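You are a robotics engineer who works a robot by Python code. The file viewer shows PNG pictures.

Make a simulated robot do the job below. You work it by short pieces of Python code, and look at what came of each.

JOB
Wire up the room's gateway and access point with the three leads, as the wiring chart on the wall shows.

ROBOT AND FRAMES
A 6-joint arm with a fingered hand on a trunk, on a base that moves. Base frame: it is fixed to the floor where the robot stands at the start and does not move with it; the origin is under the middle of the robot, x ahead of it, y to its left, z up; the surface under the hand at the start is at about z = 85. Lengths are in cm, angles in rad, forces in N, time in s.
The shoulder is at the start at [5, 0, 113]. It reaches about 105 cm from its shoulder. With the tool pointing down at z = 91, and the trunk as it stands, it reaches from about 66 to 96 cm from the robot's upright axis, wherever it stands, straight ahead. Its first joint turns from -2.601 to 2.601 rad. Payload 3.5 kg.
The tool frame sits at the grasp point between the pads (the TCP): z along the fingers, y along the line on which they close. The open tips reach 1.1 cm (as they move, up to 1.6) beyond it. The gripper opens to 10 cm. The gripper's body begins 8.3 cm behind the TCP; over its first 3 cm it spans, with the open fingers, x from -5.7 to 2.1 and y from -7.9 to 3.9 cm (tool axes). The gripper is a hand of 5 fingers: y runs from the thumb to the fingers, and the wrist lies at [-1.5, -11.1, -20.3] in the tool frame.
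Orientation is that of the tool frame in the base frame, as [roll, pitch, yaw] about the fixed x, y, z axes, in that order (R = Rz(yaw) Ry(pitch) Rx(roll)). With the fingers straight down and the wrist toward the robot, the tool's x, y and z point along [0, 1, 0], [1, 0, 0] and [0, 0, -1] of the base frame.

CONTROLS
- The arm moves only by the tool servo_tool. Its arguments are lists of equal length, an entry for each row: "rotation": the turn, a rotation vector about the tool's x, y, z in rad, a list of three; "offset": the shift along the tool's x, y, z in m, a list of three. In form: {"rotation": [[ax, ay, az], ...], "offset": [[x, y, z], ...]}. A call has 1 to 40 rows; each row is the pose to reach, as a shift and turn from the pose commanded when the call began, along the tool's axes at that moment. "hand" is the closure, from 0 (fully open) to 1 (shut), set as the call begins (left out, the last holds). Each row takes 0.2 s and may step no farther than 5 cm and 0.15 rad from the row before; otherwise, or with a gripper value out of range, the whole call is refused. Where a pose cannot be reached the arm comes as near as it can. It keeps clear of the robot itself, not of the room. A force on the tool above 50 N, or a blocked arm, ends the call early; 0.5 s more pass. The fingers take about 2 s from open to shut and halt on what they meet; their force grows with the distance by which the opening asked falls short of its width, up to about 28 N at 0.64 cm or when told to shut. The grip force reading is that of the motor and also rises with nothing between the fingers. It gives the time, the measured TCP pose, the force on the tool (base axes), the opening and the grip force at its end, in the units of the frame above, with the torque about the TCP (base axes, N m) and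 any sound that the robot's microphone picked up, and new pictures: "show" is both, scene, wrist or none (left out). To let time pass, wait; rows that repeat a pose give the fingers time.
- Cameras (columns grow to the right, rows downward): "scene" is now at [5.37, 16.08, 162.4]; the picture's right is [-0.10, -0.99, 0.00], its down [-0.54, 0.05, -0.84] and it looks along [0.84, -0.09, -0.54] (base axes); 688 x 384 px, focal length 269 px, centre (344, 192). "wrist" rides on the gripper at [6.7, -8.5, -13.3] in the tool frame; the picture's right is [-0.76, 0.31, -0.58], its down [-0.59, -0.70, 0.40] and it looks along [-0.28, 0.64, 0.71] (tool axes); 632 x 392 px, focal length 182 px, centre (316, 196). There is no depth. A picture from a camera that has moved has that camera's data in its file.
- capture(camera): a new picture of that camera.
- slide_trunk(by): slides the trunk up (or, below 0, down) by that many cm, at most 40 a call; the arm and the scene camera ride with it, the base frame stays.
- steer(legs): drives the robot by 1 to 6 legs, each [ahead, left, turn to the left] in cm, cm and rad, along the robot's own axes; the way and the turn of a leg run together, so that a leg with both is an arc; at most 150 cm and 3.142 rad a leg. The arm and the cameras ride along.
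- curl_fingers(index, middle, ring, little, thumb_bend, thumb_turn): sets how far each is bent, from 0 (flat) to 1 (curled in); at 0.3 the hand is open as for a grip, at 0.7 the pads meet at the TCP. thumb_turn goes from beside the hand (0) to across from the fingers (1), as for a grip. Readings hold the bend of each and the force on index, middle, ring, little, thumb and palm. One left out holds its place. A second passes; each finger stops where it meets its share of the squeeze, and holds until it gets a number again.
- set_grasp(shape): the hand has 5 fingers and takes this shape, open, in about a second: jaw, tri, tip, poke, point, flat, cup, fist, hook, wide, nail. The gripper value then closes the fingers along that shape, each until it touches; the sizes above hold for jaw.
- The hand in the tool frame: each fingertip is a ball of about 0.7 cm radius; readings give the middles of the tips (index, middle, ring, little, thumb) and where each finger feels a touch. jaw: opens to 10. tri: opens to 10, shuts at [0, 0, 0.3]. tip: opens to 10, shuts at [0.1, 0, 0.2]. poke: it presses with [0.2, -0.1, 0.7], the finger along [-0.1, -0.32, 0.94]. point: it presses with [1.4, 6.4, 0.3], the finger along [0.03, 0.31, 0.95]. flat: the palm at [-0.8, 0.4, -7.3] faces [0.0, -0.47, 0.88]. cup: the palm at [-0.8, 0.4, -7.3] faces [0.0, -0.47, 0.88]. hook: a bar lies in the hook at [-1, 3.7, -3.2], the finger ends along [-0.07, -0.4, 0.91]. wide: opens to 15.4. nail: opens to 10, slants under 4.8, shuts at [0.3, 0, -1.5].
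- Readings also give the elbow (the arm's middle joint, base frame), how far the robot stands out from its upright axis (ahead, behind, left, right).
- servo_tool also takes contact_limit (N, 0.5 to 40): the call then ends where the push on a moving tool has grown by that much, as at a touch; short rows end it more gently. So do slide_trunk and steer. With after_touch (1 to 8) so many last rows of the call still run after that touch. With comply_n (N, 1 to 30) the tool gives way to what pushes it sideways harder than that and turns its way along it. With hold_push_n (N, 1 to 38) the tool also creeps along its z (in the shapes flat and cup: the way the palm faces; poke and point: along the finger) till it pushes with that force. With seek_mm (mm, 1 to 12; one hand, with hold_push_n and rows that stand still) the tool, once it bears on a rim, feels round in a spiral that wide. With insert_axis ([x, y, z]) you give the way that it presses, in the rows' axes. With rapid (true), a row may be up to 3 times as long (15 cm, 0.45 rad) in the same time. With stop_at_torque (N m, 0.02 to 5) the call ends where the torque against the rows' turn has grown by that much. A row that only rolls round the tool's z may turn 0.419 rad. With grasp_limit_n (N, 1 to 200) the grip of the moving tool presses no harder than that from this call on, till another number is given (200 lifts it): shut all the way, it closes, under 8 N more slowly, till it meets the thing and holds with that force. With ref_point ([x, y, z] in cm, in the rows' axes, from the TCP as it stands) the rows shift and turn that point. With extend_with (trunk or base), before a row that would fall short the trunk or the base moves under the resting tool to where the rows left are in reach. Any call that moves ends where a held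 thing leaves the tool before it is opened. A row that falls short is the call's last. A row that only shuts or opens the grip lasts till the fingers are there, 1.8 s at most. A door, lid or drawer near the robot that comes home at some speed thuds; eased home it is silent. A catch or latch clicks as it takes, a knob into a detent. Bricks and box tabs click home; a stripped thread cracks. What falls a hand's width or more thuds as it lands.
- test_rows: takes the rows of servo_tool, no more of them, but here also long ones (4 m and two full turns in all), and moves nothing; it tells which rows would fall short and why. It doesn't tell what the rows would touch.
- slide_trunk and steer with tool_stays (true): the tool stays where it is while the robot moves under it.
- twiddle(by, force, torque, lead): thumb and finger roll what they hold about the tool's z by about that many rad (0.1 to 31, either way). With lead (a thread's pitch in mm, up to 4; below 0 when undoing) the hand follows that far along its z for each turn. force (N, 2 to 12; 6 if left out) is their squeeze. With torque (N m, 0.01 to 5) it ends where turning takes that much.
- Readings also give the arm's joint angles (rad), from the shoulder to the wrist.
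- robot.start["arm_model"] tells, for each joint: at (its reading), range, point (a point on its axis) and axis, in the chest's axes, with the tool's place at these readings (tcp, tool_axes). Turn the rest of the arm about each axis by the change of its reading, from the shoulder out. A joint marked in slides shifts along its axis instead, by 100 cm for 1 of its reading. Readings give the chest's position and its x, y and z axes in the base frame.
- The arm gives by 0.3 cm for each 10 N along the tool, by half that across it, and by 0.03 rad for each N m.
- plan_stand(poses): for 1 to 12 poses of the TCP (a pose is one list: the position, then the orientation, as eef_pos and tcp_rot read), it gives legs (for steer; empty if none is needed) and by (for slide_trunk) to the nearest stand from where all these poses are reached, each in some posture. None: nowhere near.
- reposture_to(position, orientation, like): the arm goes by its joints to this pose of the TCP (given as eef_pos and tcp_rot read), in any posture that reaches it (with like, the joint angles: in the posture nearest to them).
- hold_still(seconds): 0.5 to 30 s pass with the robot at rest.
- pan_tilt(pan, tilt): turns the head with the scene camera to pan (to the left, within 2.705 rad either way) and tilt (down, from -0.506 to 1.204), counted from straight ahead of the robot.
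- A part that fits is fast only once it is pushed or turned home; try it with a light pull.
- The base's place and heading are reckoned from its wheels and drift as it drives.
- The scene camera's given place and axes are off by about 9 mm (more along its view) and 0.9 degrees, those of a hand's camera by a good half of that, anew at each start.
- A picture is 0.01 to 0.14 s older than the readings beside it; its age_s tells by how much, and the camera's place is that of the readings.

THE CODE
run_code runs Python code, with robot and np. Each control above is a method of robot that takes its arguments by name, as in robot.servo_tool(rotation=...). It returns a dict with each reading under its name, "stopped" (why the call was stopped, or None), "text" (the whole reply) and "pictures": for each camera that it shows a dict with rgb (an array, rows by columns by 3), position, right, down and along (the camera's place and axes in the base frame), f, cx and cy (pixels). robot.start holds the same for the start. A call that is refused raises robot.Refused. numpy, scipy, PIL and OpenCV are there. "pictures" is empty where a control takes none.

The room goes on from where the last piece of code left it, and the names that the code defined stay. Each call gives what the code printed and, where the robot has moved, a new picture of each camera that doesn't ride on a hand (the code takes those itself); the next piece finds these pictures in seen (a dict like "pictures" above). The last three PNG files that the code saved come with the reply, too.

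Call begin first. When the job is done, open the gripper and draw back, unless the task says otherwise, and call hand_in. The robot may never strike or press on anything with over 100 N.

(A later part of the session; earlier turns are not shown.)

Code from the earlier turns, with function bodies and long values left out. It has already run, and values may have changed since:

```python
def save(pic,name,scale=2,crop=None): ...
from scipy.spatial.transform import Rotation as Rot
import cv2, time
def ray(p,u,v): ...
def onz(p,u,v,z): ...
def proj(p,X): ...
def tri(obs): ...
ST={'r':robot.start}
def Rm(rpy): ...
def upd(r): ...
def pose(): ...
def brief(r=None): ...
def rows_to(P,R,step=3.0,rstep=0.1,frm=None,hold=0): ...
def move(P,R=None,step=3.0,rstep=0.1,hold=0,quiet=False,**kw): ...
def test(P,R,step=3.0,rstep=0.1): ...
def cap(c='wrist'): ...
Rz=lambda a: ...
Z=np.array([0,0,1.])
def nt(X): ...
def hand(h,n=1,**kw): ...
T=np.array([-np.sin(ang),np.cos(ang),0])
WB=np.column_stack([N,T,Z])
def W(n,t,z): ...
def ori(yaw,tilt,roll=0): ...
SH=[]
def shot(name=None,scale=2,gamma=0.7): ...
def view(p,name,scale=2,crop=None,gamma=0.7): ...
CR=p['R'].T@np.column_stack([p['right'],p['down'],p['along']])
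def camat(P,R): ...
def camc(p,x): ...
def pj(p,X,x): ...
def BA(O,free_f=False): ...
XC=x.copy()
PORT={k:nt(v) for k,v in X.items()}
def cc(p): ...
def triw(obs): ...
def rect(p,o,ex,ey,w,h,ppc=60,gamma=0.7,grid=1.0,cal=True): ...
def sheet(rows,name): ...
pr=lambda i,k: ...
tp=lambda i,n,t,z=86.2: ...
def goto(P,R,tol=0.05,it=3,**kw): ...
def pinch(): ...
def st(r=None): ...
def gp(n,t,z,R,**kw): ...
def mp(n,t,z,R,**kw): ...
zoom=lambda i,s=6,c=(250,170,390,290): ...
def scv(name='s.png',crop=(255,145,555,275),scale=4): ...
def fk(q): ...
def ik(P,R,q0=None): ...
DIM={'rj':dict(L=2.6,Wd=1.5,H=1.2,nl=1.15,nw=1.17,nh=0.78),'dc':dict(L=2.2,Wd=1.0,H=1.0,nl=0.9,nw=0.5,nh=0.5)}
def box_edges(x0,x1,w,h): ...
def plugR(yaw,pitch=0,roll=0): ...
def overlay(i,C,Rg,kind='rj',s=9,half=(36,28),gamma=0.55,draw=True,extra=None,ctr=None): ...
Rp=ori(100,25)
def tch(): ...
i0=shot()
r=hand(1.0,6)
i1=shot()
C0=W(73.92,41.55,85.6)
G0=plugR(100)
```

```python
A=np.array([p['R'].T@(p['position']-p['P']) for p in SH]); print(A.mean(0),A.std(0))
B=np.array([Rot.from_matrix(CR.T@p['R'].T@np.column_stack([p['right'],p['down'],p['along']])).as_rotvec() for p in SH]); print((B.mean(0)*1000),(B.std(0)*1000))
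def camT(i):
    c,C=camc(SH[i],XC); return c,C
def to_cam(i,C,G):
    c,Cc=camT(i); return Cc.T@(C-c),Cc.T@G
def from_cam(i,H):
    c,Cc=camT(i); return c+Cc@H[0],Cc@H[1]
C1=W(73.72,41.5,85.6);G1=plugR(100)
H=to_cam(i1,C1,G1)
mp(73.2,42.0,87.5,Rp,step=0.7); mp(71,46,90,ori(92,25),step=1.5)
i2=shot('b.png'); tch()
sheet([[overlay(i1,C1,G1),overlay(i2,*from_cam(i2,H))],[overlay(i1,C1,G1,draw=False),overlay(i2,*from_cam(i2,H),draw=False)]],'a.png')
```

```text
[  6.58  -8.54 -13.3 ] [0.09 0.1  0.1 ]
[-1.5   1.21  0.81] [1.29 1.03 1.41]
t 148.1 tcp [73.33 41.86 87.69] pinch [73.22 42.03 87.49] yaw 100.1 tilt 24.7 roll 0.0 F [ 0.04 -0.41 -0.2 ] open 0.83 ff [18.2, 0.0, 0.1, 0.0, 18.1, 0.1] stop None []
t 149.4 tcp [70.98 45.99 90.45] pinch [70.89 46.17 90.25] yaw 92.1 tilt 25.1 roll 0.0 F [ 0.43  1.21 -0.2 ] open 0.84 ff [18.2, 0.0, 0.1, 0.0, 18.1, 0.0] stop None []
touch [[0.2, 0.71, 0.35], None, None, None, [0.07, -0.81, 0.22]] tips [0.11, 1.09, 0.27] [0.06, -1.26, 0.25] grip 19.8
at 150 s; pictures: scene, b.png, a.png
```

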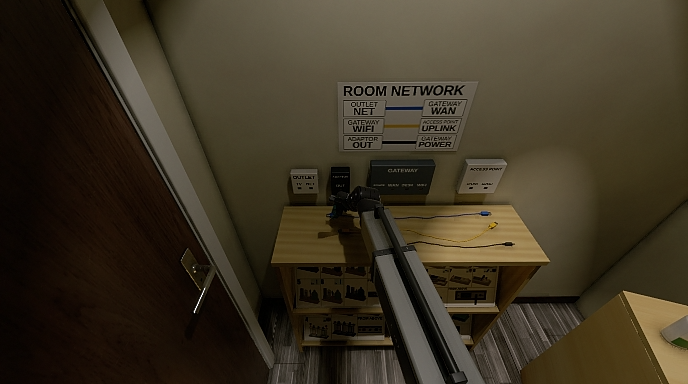

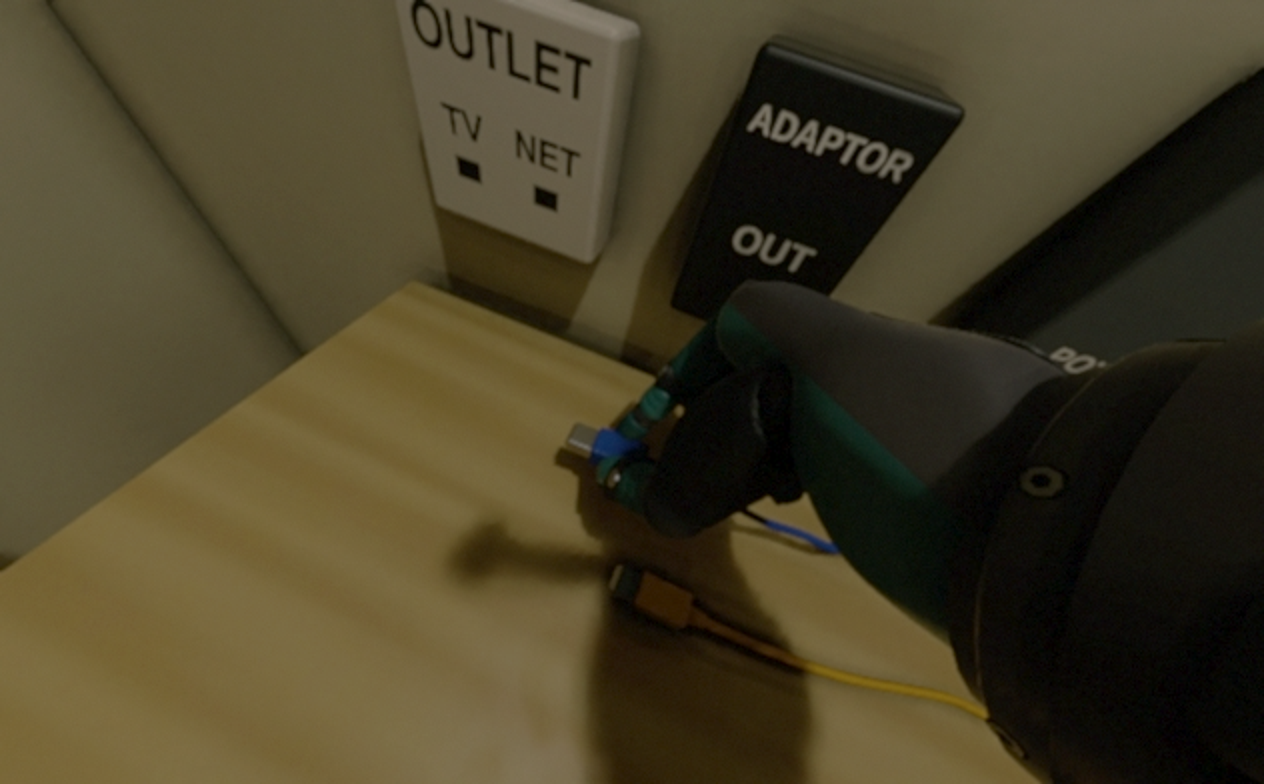

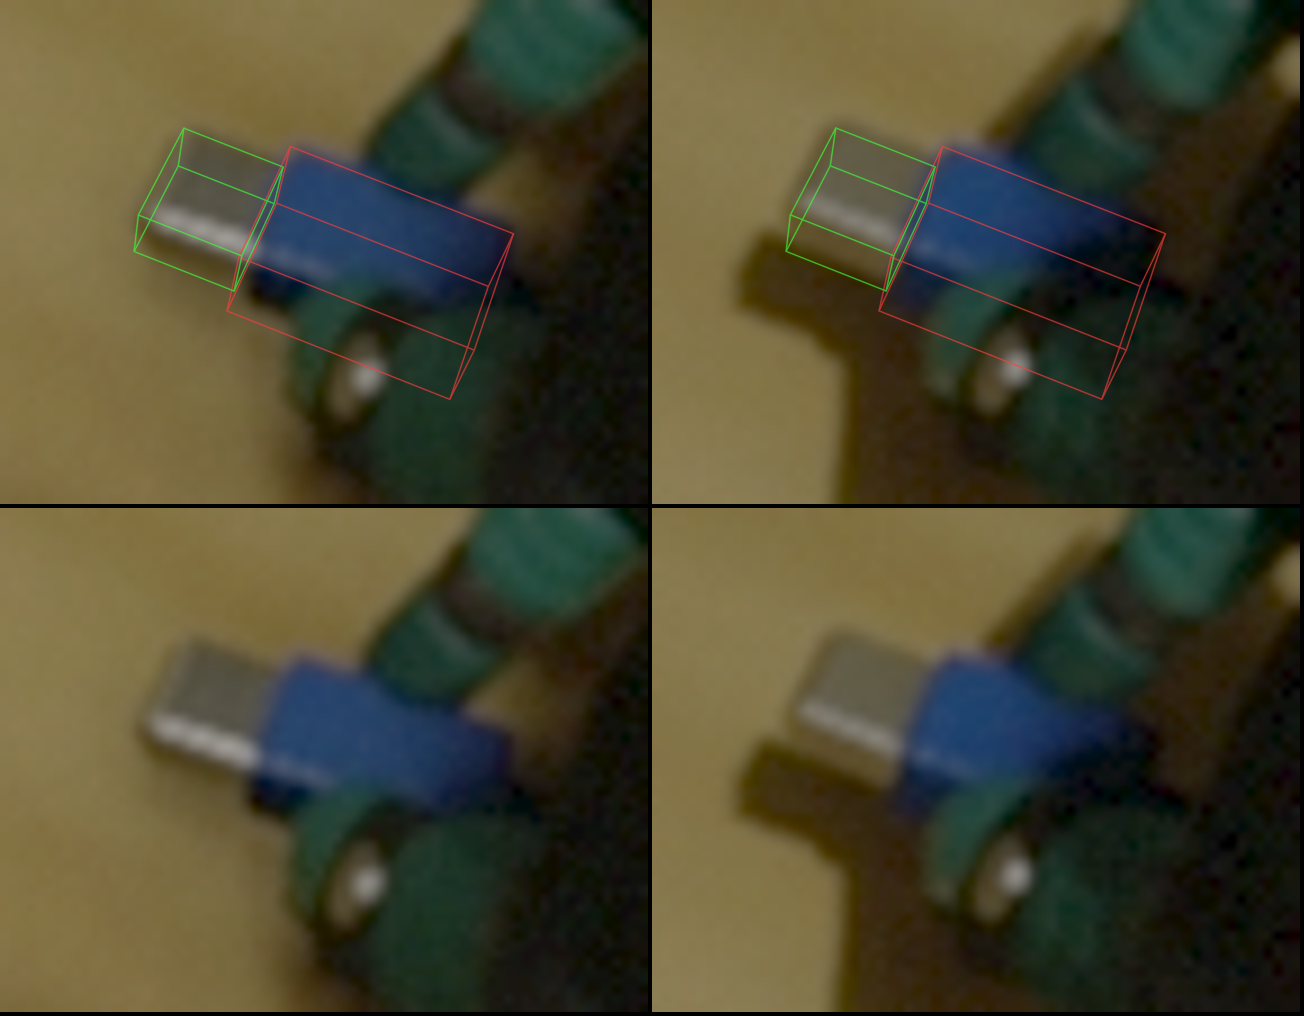

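```python
CPm=A.mean(0); CRm=CR@Rot.from_rotvec(B.mean(0)).as_matrix()
def cpose(p=None):
    p=p or cap('wrist'); R=np.column_stack([p['right'],p['down'],p['along']])@CRm.T
    U,_,Vt=np.linalg.svd(R);R=U@Vt
    return p['position']-R@CPm,R
mp(71,56,93,ori(85,25),step=1.5)
mp(72,57,96,ori(45,25),step=1.5,rstep=0.06)
mp(73,54.7,96.4,ori(0,25),step=1.5,rstep=0.06)
i3=shot('b.png'); tch(); print(ST['r']['joint angles'])
def portbox(k,w=1.25,h=0.8):
    c=W(*PORT[k]); pts=[c+T*a*w/2+Z*b*h/2 for a,b in ((1,1),(1,-1),(-1,-1),(-1,1))]
    return [(pts[j],pts[(j+1)%4]) for j in range(4)]
def ppose(C,G):
    e=Rot.from_matrix(WB.T@G).as_euler('ZYX',degrees=True); return nt(C),np.array([e[0],-e[1],e[2]])
print(ppose(*from_cam(i3,H)))
sheet([[overlay(i2,*from_cam(i2,H)),overlay(i3,*from_cam(i3,H))],[overlay(i3,*from_cam(i3,H),half=(80,45),s=8,extra=portbox('NET'))]],'a.png')
s3=scv()
```

```text
t 151.7 tcp [71.17 55.83 93.19] pinch [71.1  56.02 92.99] yaw 85.0 tilt 25.2 roll 0.1 F [0.12 0.57 0.7 ] open 0.77 ff [18.4, 0.0, 0.0, 0.0, 18.5, 0.0] stop None []
t 154.7 tcp [71.8  56.91 96.42] pinch [71.88 57.1  96.22] yaw 44.6 tilt 24.8 roll 0.3 F [ 0.22 -0.35 -0.5 ] open 0.77 ff [18.3, 0.0, 0.0, 0.0, 18.2, 0.0] stop None []
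t 157.8 tcp [72.87 54.51 96.5 ] pinch [73.15 54.64 96.28] yaw 0.1 tilt 24.5 roll -0.1 F [ 0.26 -0.44 -0.4 ] open 0.77 ff [17.7, 0.1, 0.1, 0.1, 17.3, 0.0] stop None []
touch [[0.21, 0.78, 0.29], None, None, None, [0.23, -0.82, 0.26]] tips [0.11, 1.09, 0.27] [0.23, -1.35, 0.19] grip 19.9
[-0.595, 1.59, 0.0, 0.264, -0.754, -1.642, 2.267]
(array([73.16, 54.76, 95.68]), array([ 0.17, -0.89, -0.08]))
at 158 s; pictures: scene, b.png, a.png, s.png
```

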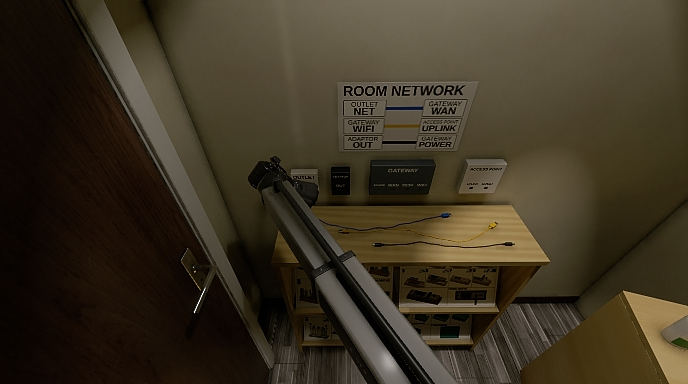

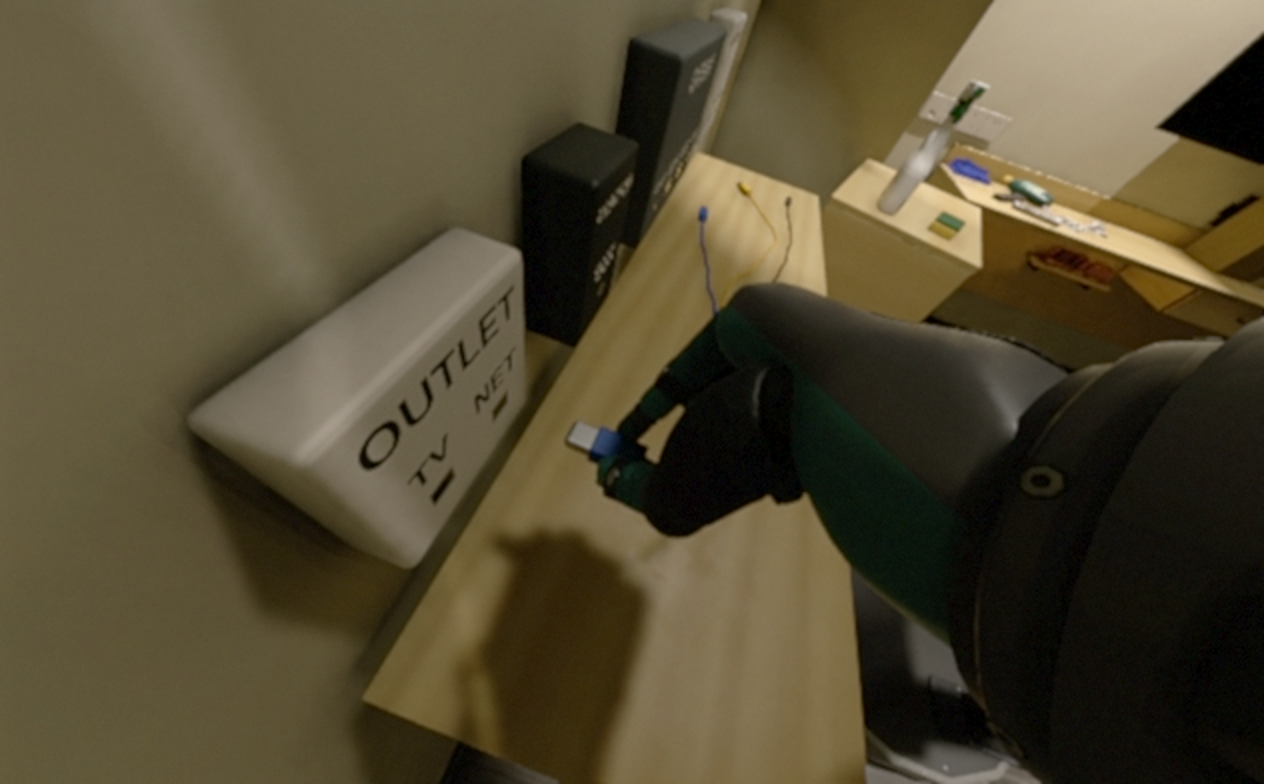

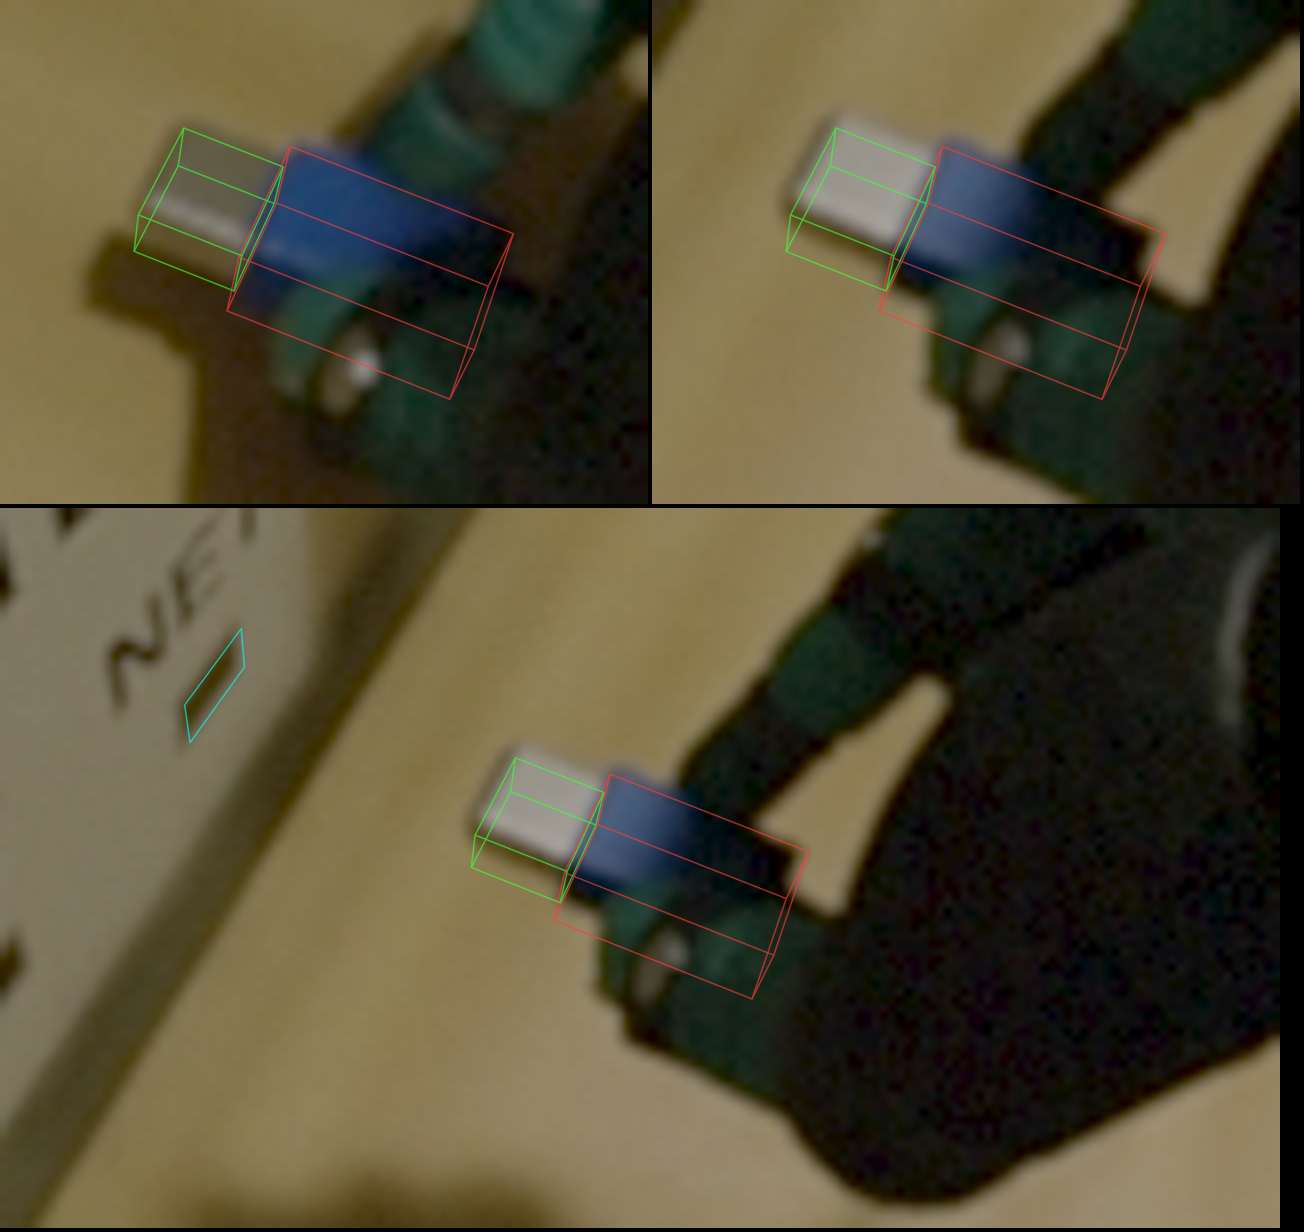

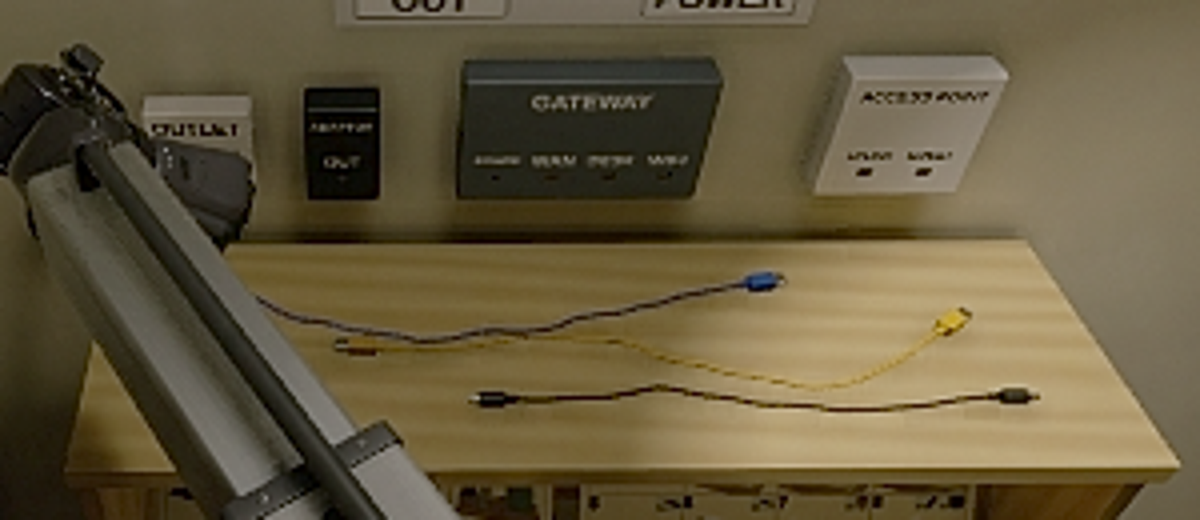

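```python
def adj(C,G,dx=0,dy=0,dz=0,yaw=0,pitch=0,roll=0,piv=(-0.1,0,0.45)):
    piv=np.array(piv); Q=Rot.from_euler('ZYX',[yaw,-pitch,roll],degrees=True).as_matrix()
    return C+G@(piv-Q@piv+[dx,dy,dz]),G@Q
C,G=from_cam(i3,H)
i4=shot(); tch()
C,G=from_cam(i4,H)
sheet([[overlay(i4,*adj(C,G,dx=0.08,yaw=-4.5)),overlay(i4,*adj(C,G,dx=0.0,pitch=8))],[overlay(i4,*adj(C,G,dx=0.05,yaw=-2.5,pitch=4)),overlay(i4,C,G,draw=False)]],'a.png')
```

```text
touch [[0.18, 0.68, 0.37], None, None, None, [0.2, -0.8, 0.25]] tips [0.11, 1.09, 0.27] [0.23, -1.35, 0.19] grip 20.0
at 159 s; pictures: scene, a.png
```

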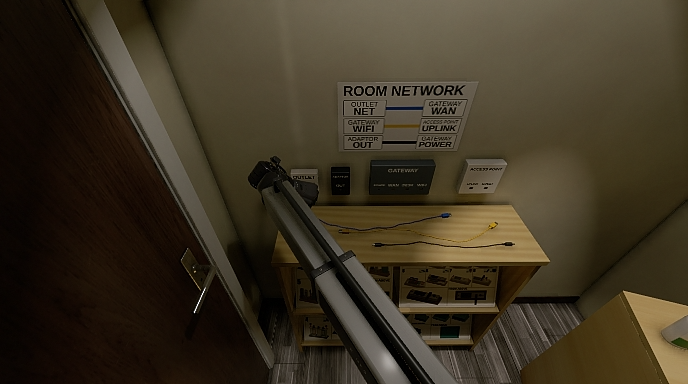

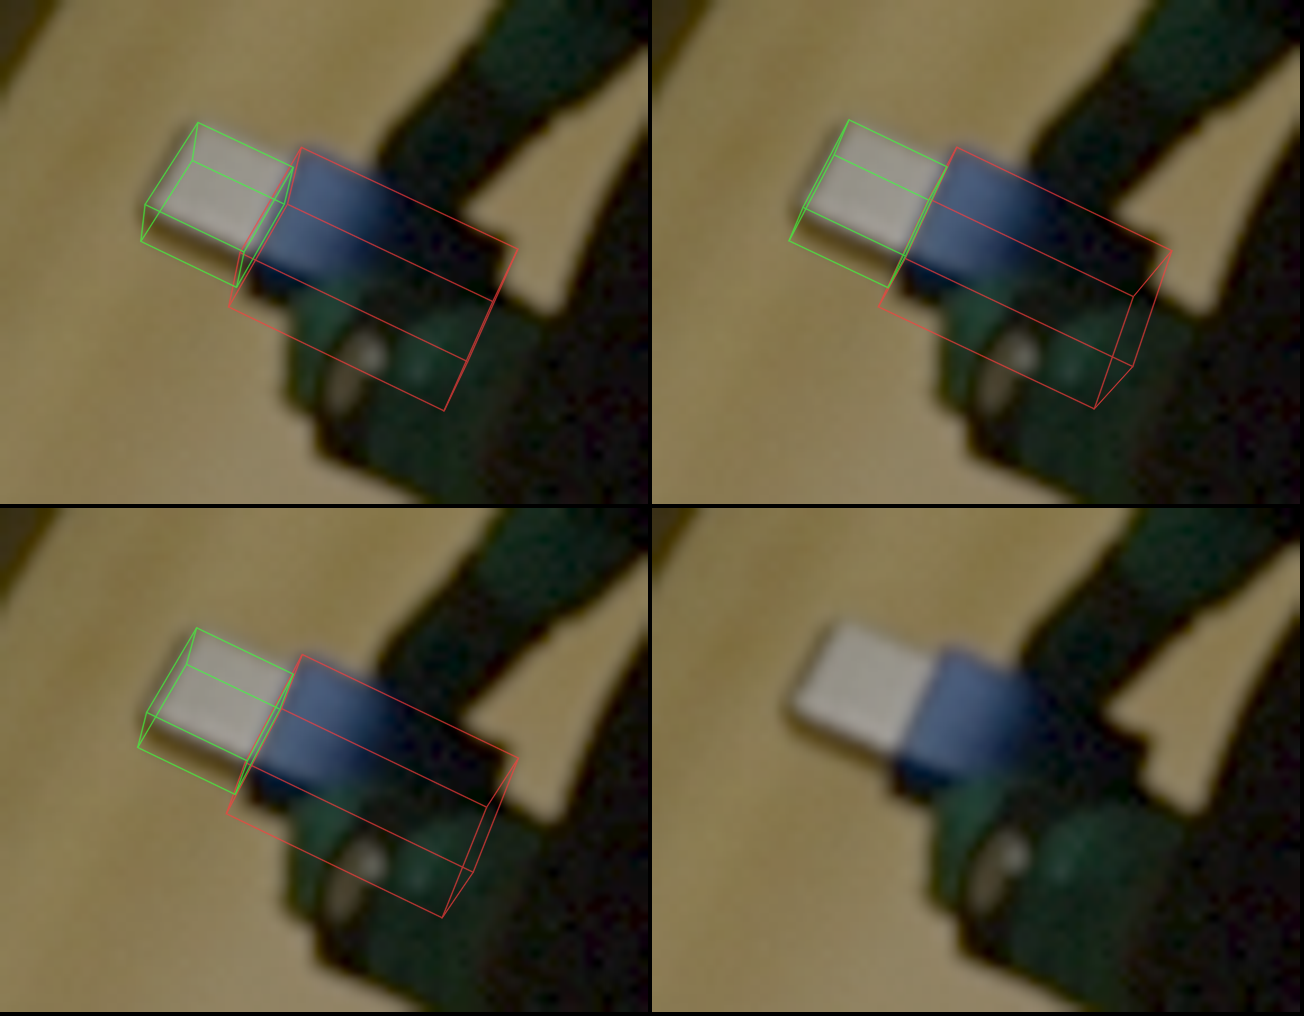

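```python
def port_obs(i,k,ppc=50):
    c=W(*PORT[k]); q=cc(SH[i]); uv=proj(q,c)
    if not(8<uv[0]<624 and 8<uv[1]<384): return None
    im=rect(SH[i],c,-T,Z,2.6,2.0,ppc,1.0,0).astype(float).mean(2)
    bg=np.median(np.r_[im[0],im[-1],im[:,0],im[:,-1]]); w=np.clip((bg-im)/(bg-im.min())-0.35,0,0.3)
    yy,xx=np.mgrid[:im.shape[0],:im.shape[1]]
    a=((xx*w).sum()/w.sum()+.5)/ppc-1.3; b=1.0-((yy*w).sum()/w.sum()+.5)/ppc
    return (q,*proj(q,c-T*a+Z*b)),(round(a,2),round(b,2))
obs=[port_obs(i,'NET') for i in (18,19,20,21,i2,i3,i4)]
print([o[1] for o in obs]); Xn,e=tri([o[0] for o in obs]); print(nt(Xn),e)
PORT['NET']=nt(Xn)
H=to_cam(i4,*adj(C,G,dx=0.12,dy=-0.07,yaw=-2,pitch=3))
def plug_now(H):
    p=cap('wrist'); c,Cc=camc(p,XC); return c+Cc@H[0],Cc@H[1],p
def nose(C,G,kind): d=DIM[kind]; return C+G@[d['L']/2+d['nl'],0,0]
def aim(H,k,gap,kind='rj',dt=0,dz=0,yaw=0.25,pitch=0,roll=0,it=4,tol=0.03,**kw):
    for j in range(it+1):
        C,G,p=plug_now(H); P,R=cpose(p)
        Gt=plugR(yaw,pitch,roll); tgt=W(*(PORT[k]+[-gap,dt,dz])); no=nose(C,G,kind)
        Q=Gt@G.T; e=tgt-no; er=Rot.from_matrix(Q).magnitude()
        if j==it or (np.linalg.norm(nt(e)[1:])<tol and abs(nt(e)[0])<0.1 and er<0.01): break
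        Pn=tgt+Q@(P-no); rot,off=rows_to(Pn,Q@R,0.6,0.04,frm=(P,R))
        r=upd(robot.servo_tool(rotation=rot,offset=off,**kw))
        if r['stopped']: print('STOP',r['stopped']); break
    C,G,p=plug_now(H); print('iters',j,'nose-port',nt(nose(C,G,kind))-PORT[k],'ang',ppose(C,G)[1]); st()
aim(H,'NET',0.6,contact_limit=4)
i5=shot('b.png'); tch()
sheet([[overlay(i5,*from_cam(i5,H),half=(50,35),s=10,extra=portbox('NET'))]],'a.png')
```

```text
[(np.float64(-0.0), np.float64(-0.02)), (np.float64(-0.1), np.float64(0.15)), (np.float64(-0.08), np.float64(0.04)), (np.float64(0.01), np.float64(-0.03)), (np.float64(0.13), np.float64(0.12)), (np.float64(-0.14), np.float64(0.17)), (np.float64(-0.13), np.float64(0.16))]
[79.33 54.76 95.88] [array([-0.2, -0.8]), array([1.9, 0.6]), array([ 0.2, -0.5]), array([-0.1, -0.8]), array([-1.2,  0.3]), array([-0., -0.]), array([-0.1, -0. ])]
iters 2 nose-port [-0.61 -0.01 -0.  ] ang [0.34 0.03 0.02]
t 161.1 tcp [75.78 54.61 96.59] pinch [75.87 54.75 96.37] yaw 2.3 tilt 22.3 roll -0.2 F [ 0.   0.  -1.1] open 0.77 ff [18.3, 0.0, 0.0, 0.1, 18.2, 0.0] stop None []
touch [[0.1, 0.72, 0.29], None, None, None, [-0.01, -0.74, 0.29]] tips [0.11, 1.09, 0.27] [-0.04, -1.36, 0.21] grip 20.3
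at 162 s; pictures: scene, b.png, a.png
```

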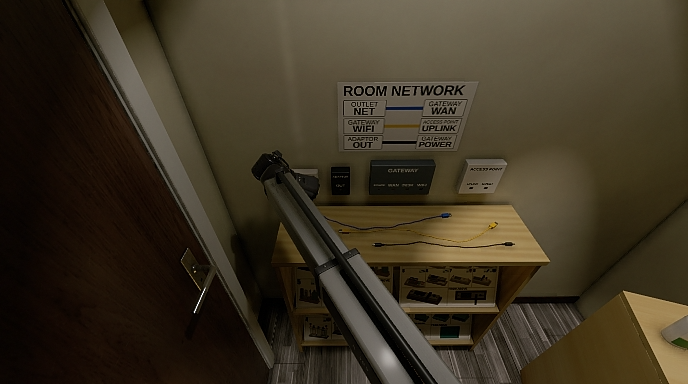

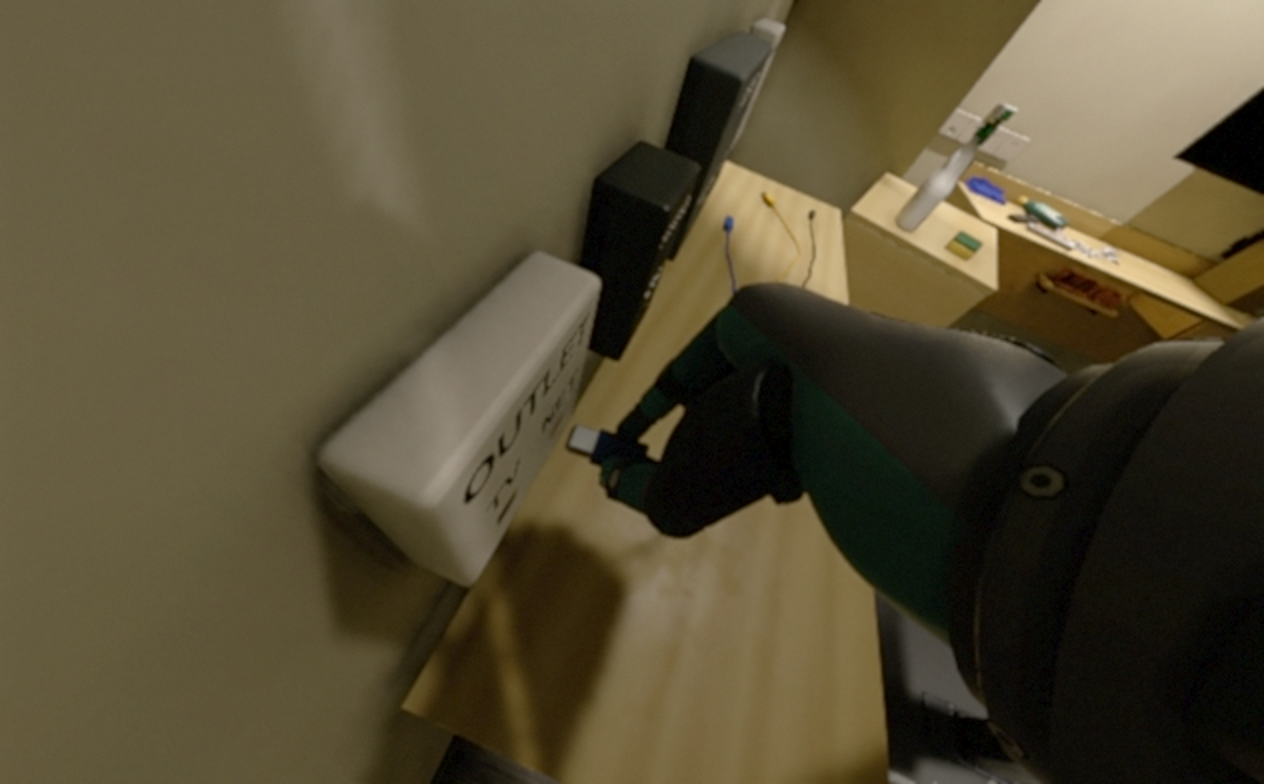

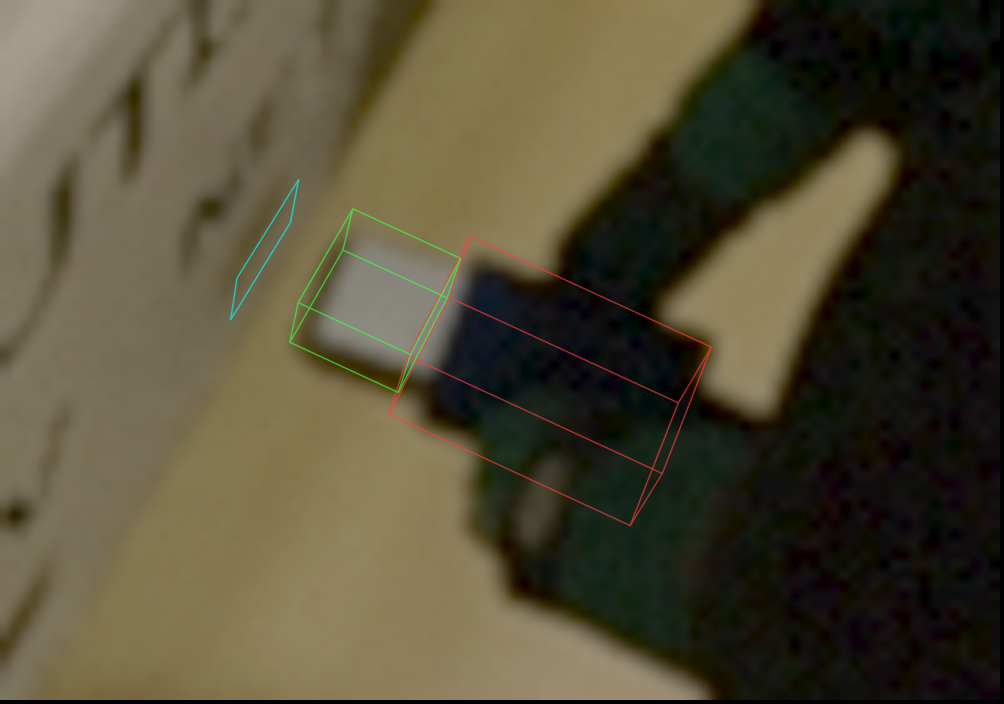

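```python
H0=to_cam(i1,C1,G1)
C,G=from_cam(i5,H0)
sheet([[overlay(i5,C,G),overlay(i5,*adj(C,G,dx=-0.05,yaw=2.5))],[overlay(i5,*adj(C,G,dx=-0.05,dy=0.05,yaw=1.5)),overlay(i5,C,G,draw=False)]],'a.png')
```

```text
at 162 s; pictures: a.png
```

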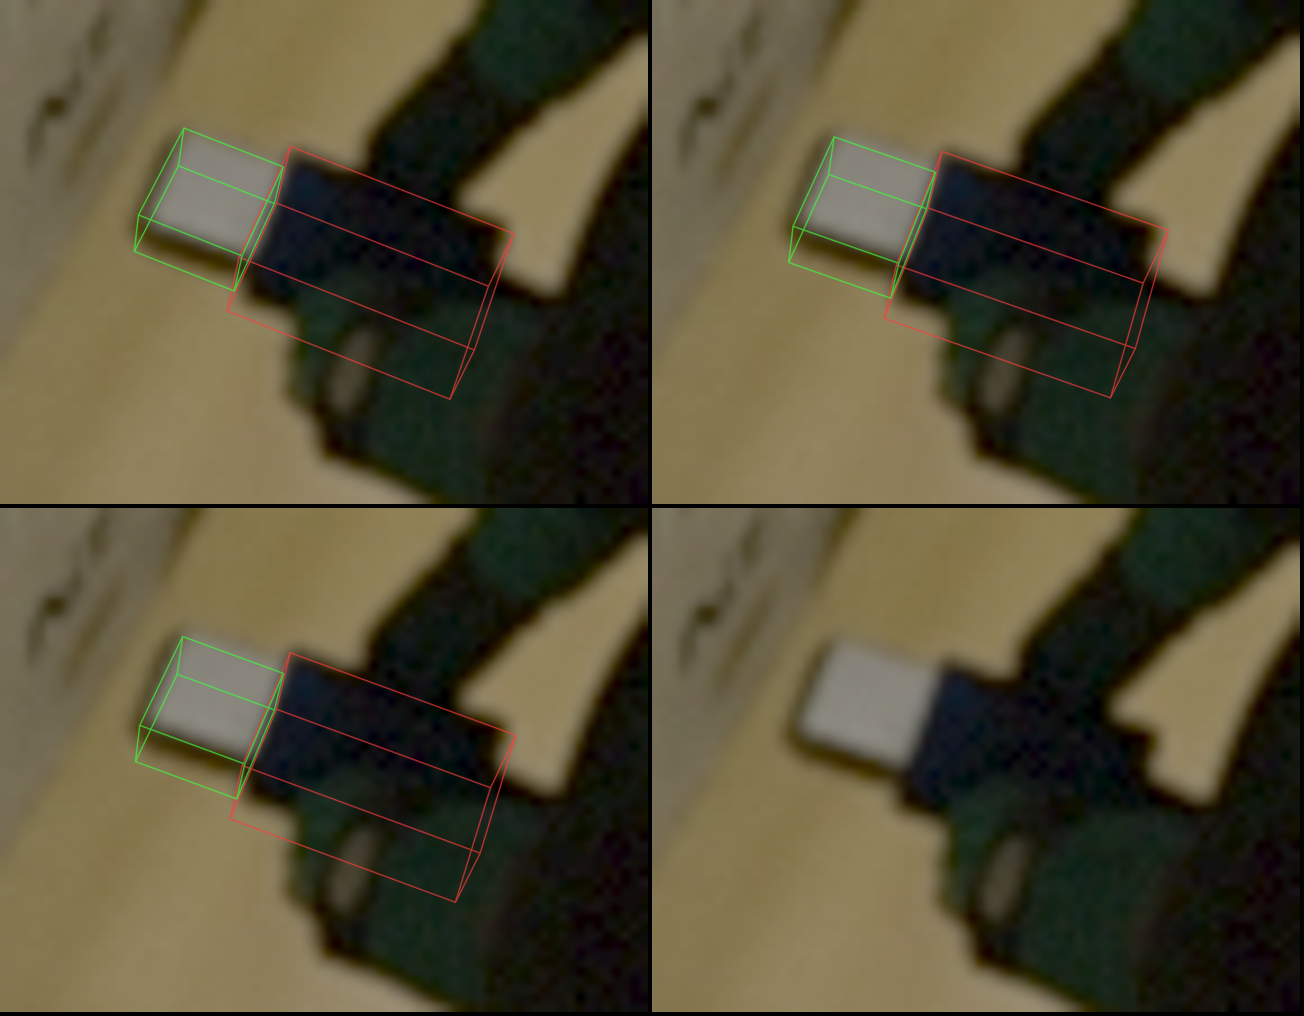

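```python
H=H0
aim(H,'NET',0.5,contact_limit=4)
i5=shot(); tch()
def push(d,step=0.1,dirw=(1,0.004,0),hold=0,**kw):
    P,R=cpose(); v=R.T@(WB@np.array(dirw,float))/np.linalg.norm(dirw); n=int(np.ceil(abs(d)/step))
    off=[(v*d*(j+1)/n/100).tolist() for j in range(n)]; off+=[off[-1]]*hold
    r=upd(robot.servo_tool(rotation=[[0,0,0]]*len(off),offset=off,**kw)); return r
def rep(H,k,kind='rj'):
    C,G,p=plug_now(H); r=ST['r']; print('nose-port',nt(nose(C,G,kind))-PORT[k],'F',nt(np.array(r['wrist_force'])),'Tq',nt(np.array(r['wrist_torque'])),'stop',r['stopped'])
    for l in r['text'].split('\n'):
        if any(w in l.lower() for w in ('sound','click','heard','microphone','seek','sank','snap')): print('  >>',l)
r=push(1.2,contact_limit=3); rep(H,'NET'); tch()
i6=shot('b.png')
sheet([[overlay(i,*from_cam(i,H),extra=portbox('NET')) for i in (i5,i6)],[overlay(i,*from_cam(i,H),draw=False) for i in (i5,i6)]],'a.png')
```

```text
iters 4 nose-port [-0.5  -0.15  0.02] ang [ 0.52 -0.19  0.22]
t 164.1 tcp [76.13 54.45 96.6 ] pinch [76.26 54.58 96.4 ] yaw 0.4 tilt 25.2 roll -0.3 F [ 0.23 -0.98  0.4 ] open 0.77 ff [18.2, 0.1, 0.0, 0.0, 18.2, 0.0] stop None []
touch [[0.15, 0.69, 0.32], None, None, None, [-0.03, -0.76, 0.21]] tips [0.11, 1.09, 0.27] [-0.04, -1.36, 0.21] grip 20.2
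nose-port [ 0.26 -0.03 -0.02] F [-1.33  0.49  0.1 ] Tq [0.01 0.   0.06] stop stopped in row 10: the force on the tool changed by as much as was asked; the commanded pose now lies on the row's line, as far along as the tool got
touch [[0.17, 0.72, 0.34], None, None, None, [0.08, -0.87, 0.23]] tips [0.11, 1.09, 0.27] [0.12, -1.28, 0.15] grip 20.2
at 168 s; pictures: scene, b.png, a.png
```

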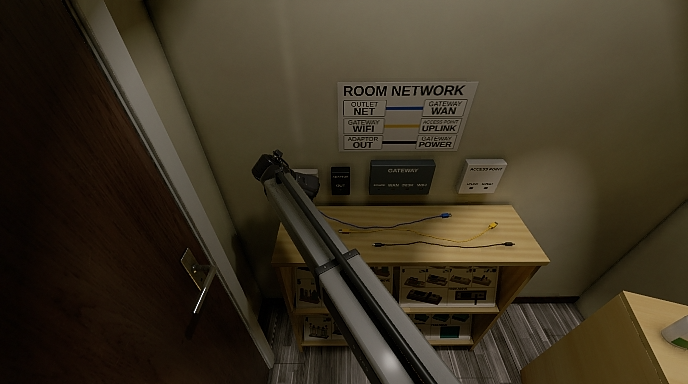

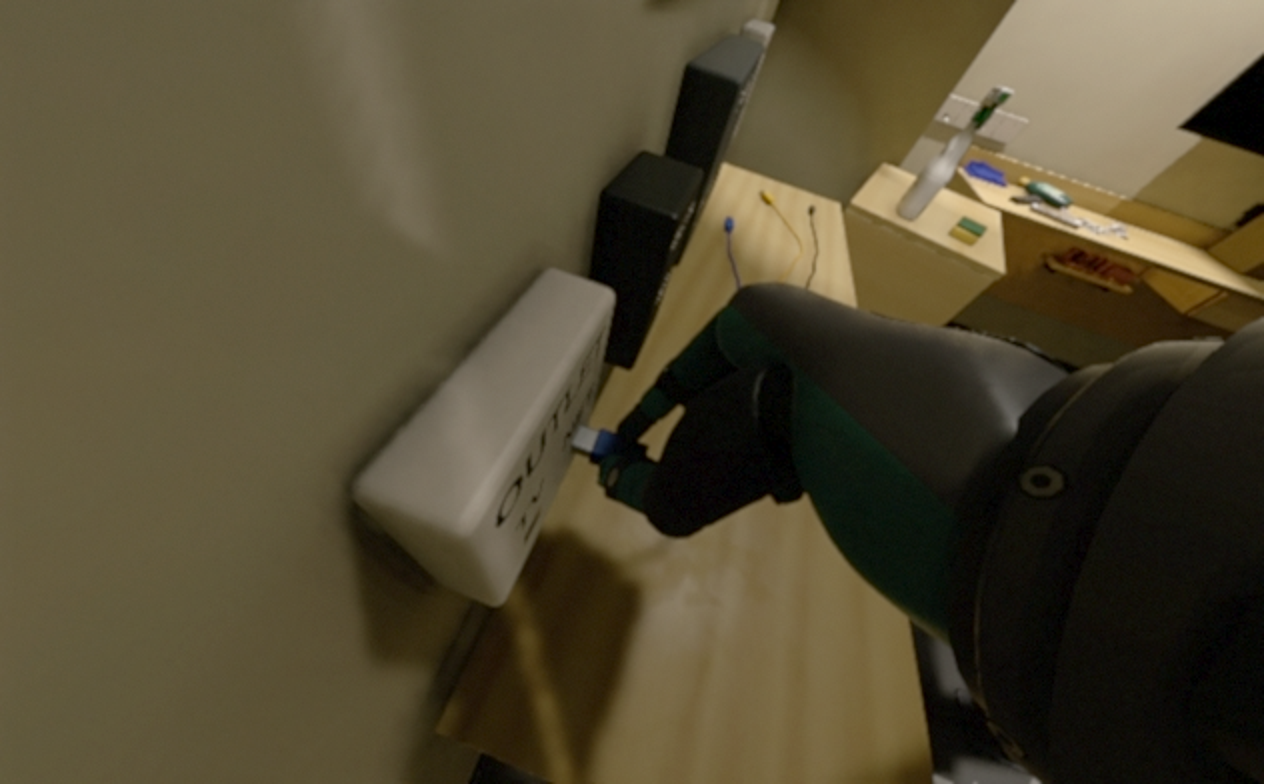

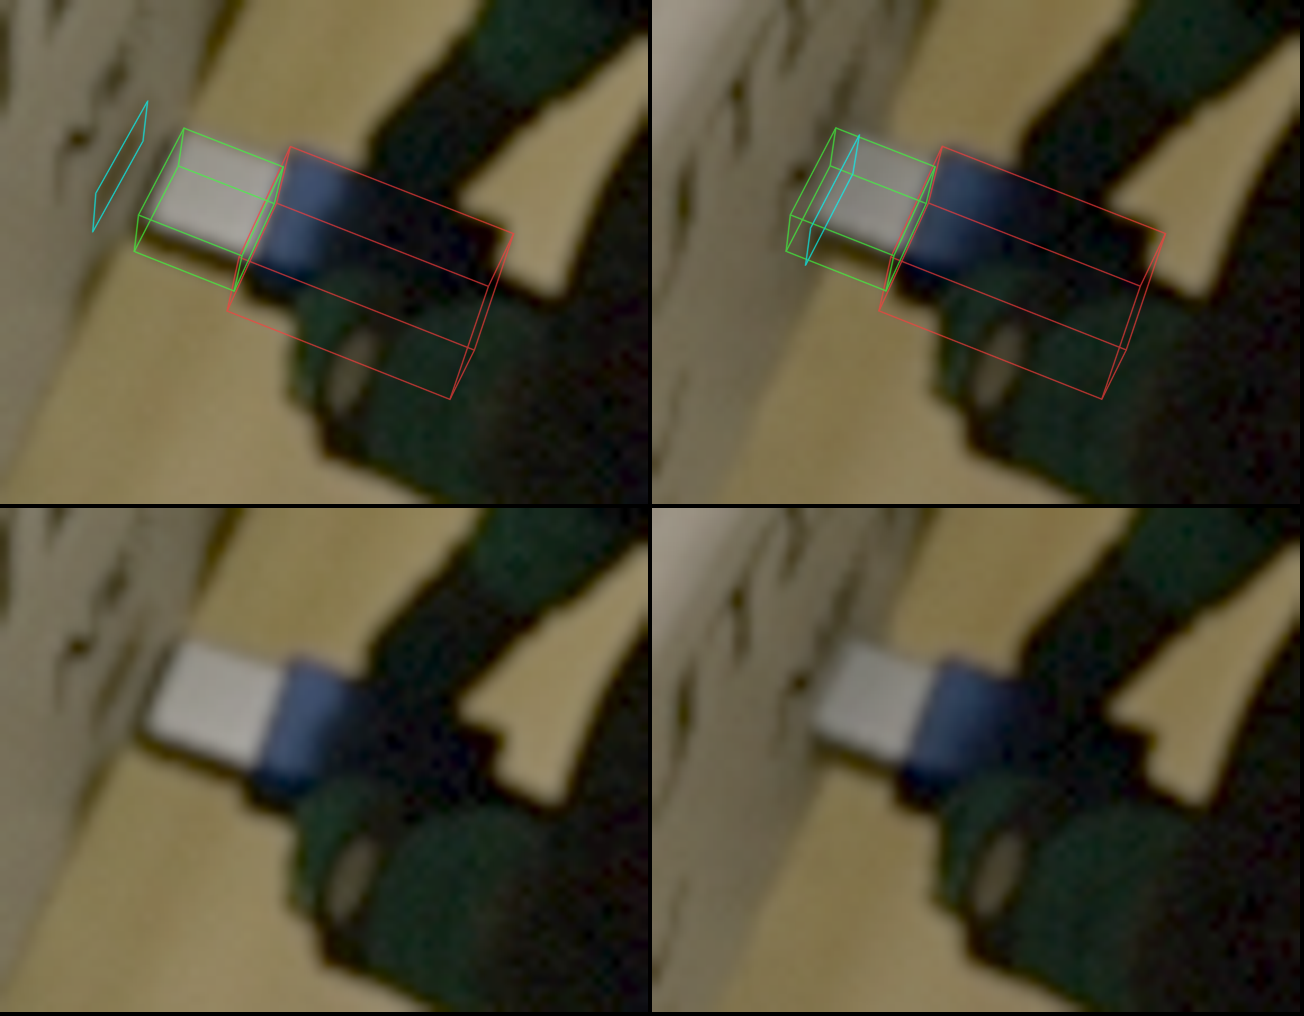

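```python
r=push(1.3,contact_limit=10); rep(H,'NET'); tch()
i7=shot('b.png'); rep(H,'NET')
sheet([[overlay(i,*from_cam(i,H),extra=portbox('NET')) for i in (i6,i7)],[overlay(i,*from_cam(i,H),draw=False) for i in (i6,i7)]],'a.png')
print(r['text'])
```

```text
nose-port [0.83 0.02 0.07] F [-5.89  1.14  1.1 ] Tq [0.02 0.05 0.01] stop stopped in row 11: the force on the tool changed by as much as was asked; the commanded pose now lies on the row's line, as far along as the tool got
touch [[0.07, 0.67, 0.23], None, None, None, [-0.01, -0.84, 0.32]] tips [0.11, 1.09, 0.27] [0.02, -1.32, 0.2] grip 19.7
nose-port [0.83 0.02 0.07] F [-5.51  0.64 -0.2 ] Tq [0.07 0.02 0.04] stop None
t: 170.4
eef_pos: [90.91, 26.29, 96.65]
tcp_rot: [-3.141, -0.439, -0.321]
wrist_force: [-5.2, 3.0, 1.1]
wrist_torque: [0.03, 0.04, 0.01]
opening: 0.71
grip_force: 19.7
shape: tip
bend: [0.67, 1.0, 1.0, 1.0, 0.66, 1.0]
finger forces: [17.5, 0.0, 0.1, 0.0, 18.6, 0.1]
fingertips: [[0.11, 1.09, 0.27], [-0.87, -1.58, -4.93], [-2.27, -1.93, -5.51], [-3.21, -1.62, -6.27], [0.02, -1.32, 0.2]]
touch: [[0.07, 0.67, 0.23], -, -, -, [-0.01, -0.84, 0.32]]
joint angles: [-0.564, 1.588, 0.0, 0.298, -0.761, -1.607, 2.248]
elbow: [75.36, 37.61, 114.19]
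joints allow a turn about the tool's z of: [0.349, -4.189]
trunk travel left (down, up): [-62.5, 8.5]
robot x, y, heading: [4.28, 24.23, -0.334]
stands out: [82.1, 34.7, 48.2, 31.0]
chest position: [4.3, 24.12, 112.92]
chest axes: [[0.944, -0.33, 0.001], [0.33, 0.944, -0.0016], [-0.0004, 0.0018, 1.0]]
head pan, tilt: [-0.002, 0.698]
stopped in row 11: the force on the tool changed by as much as was asked; the commanded pose now lies on the row's line, as far along as the tool got
at 171 s; pictures: scene, b.png, a.png
```

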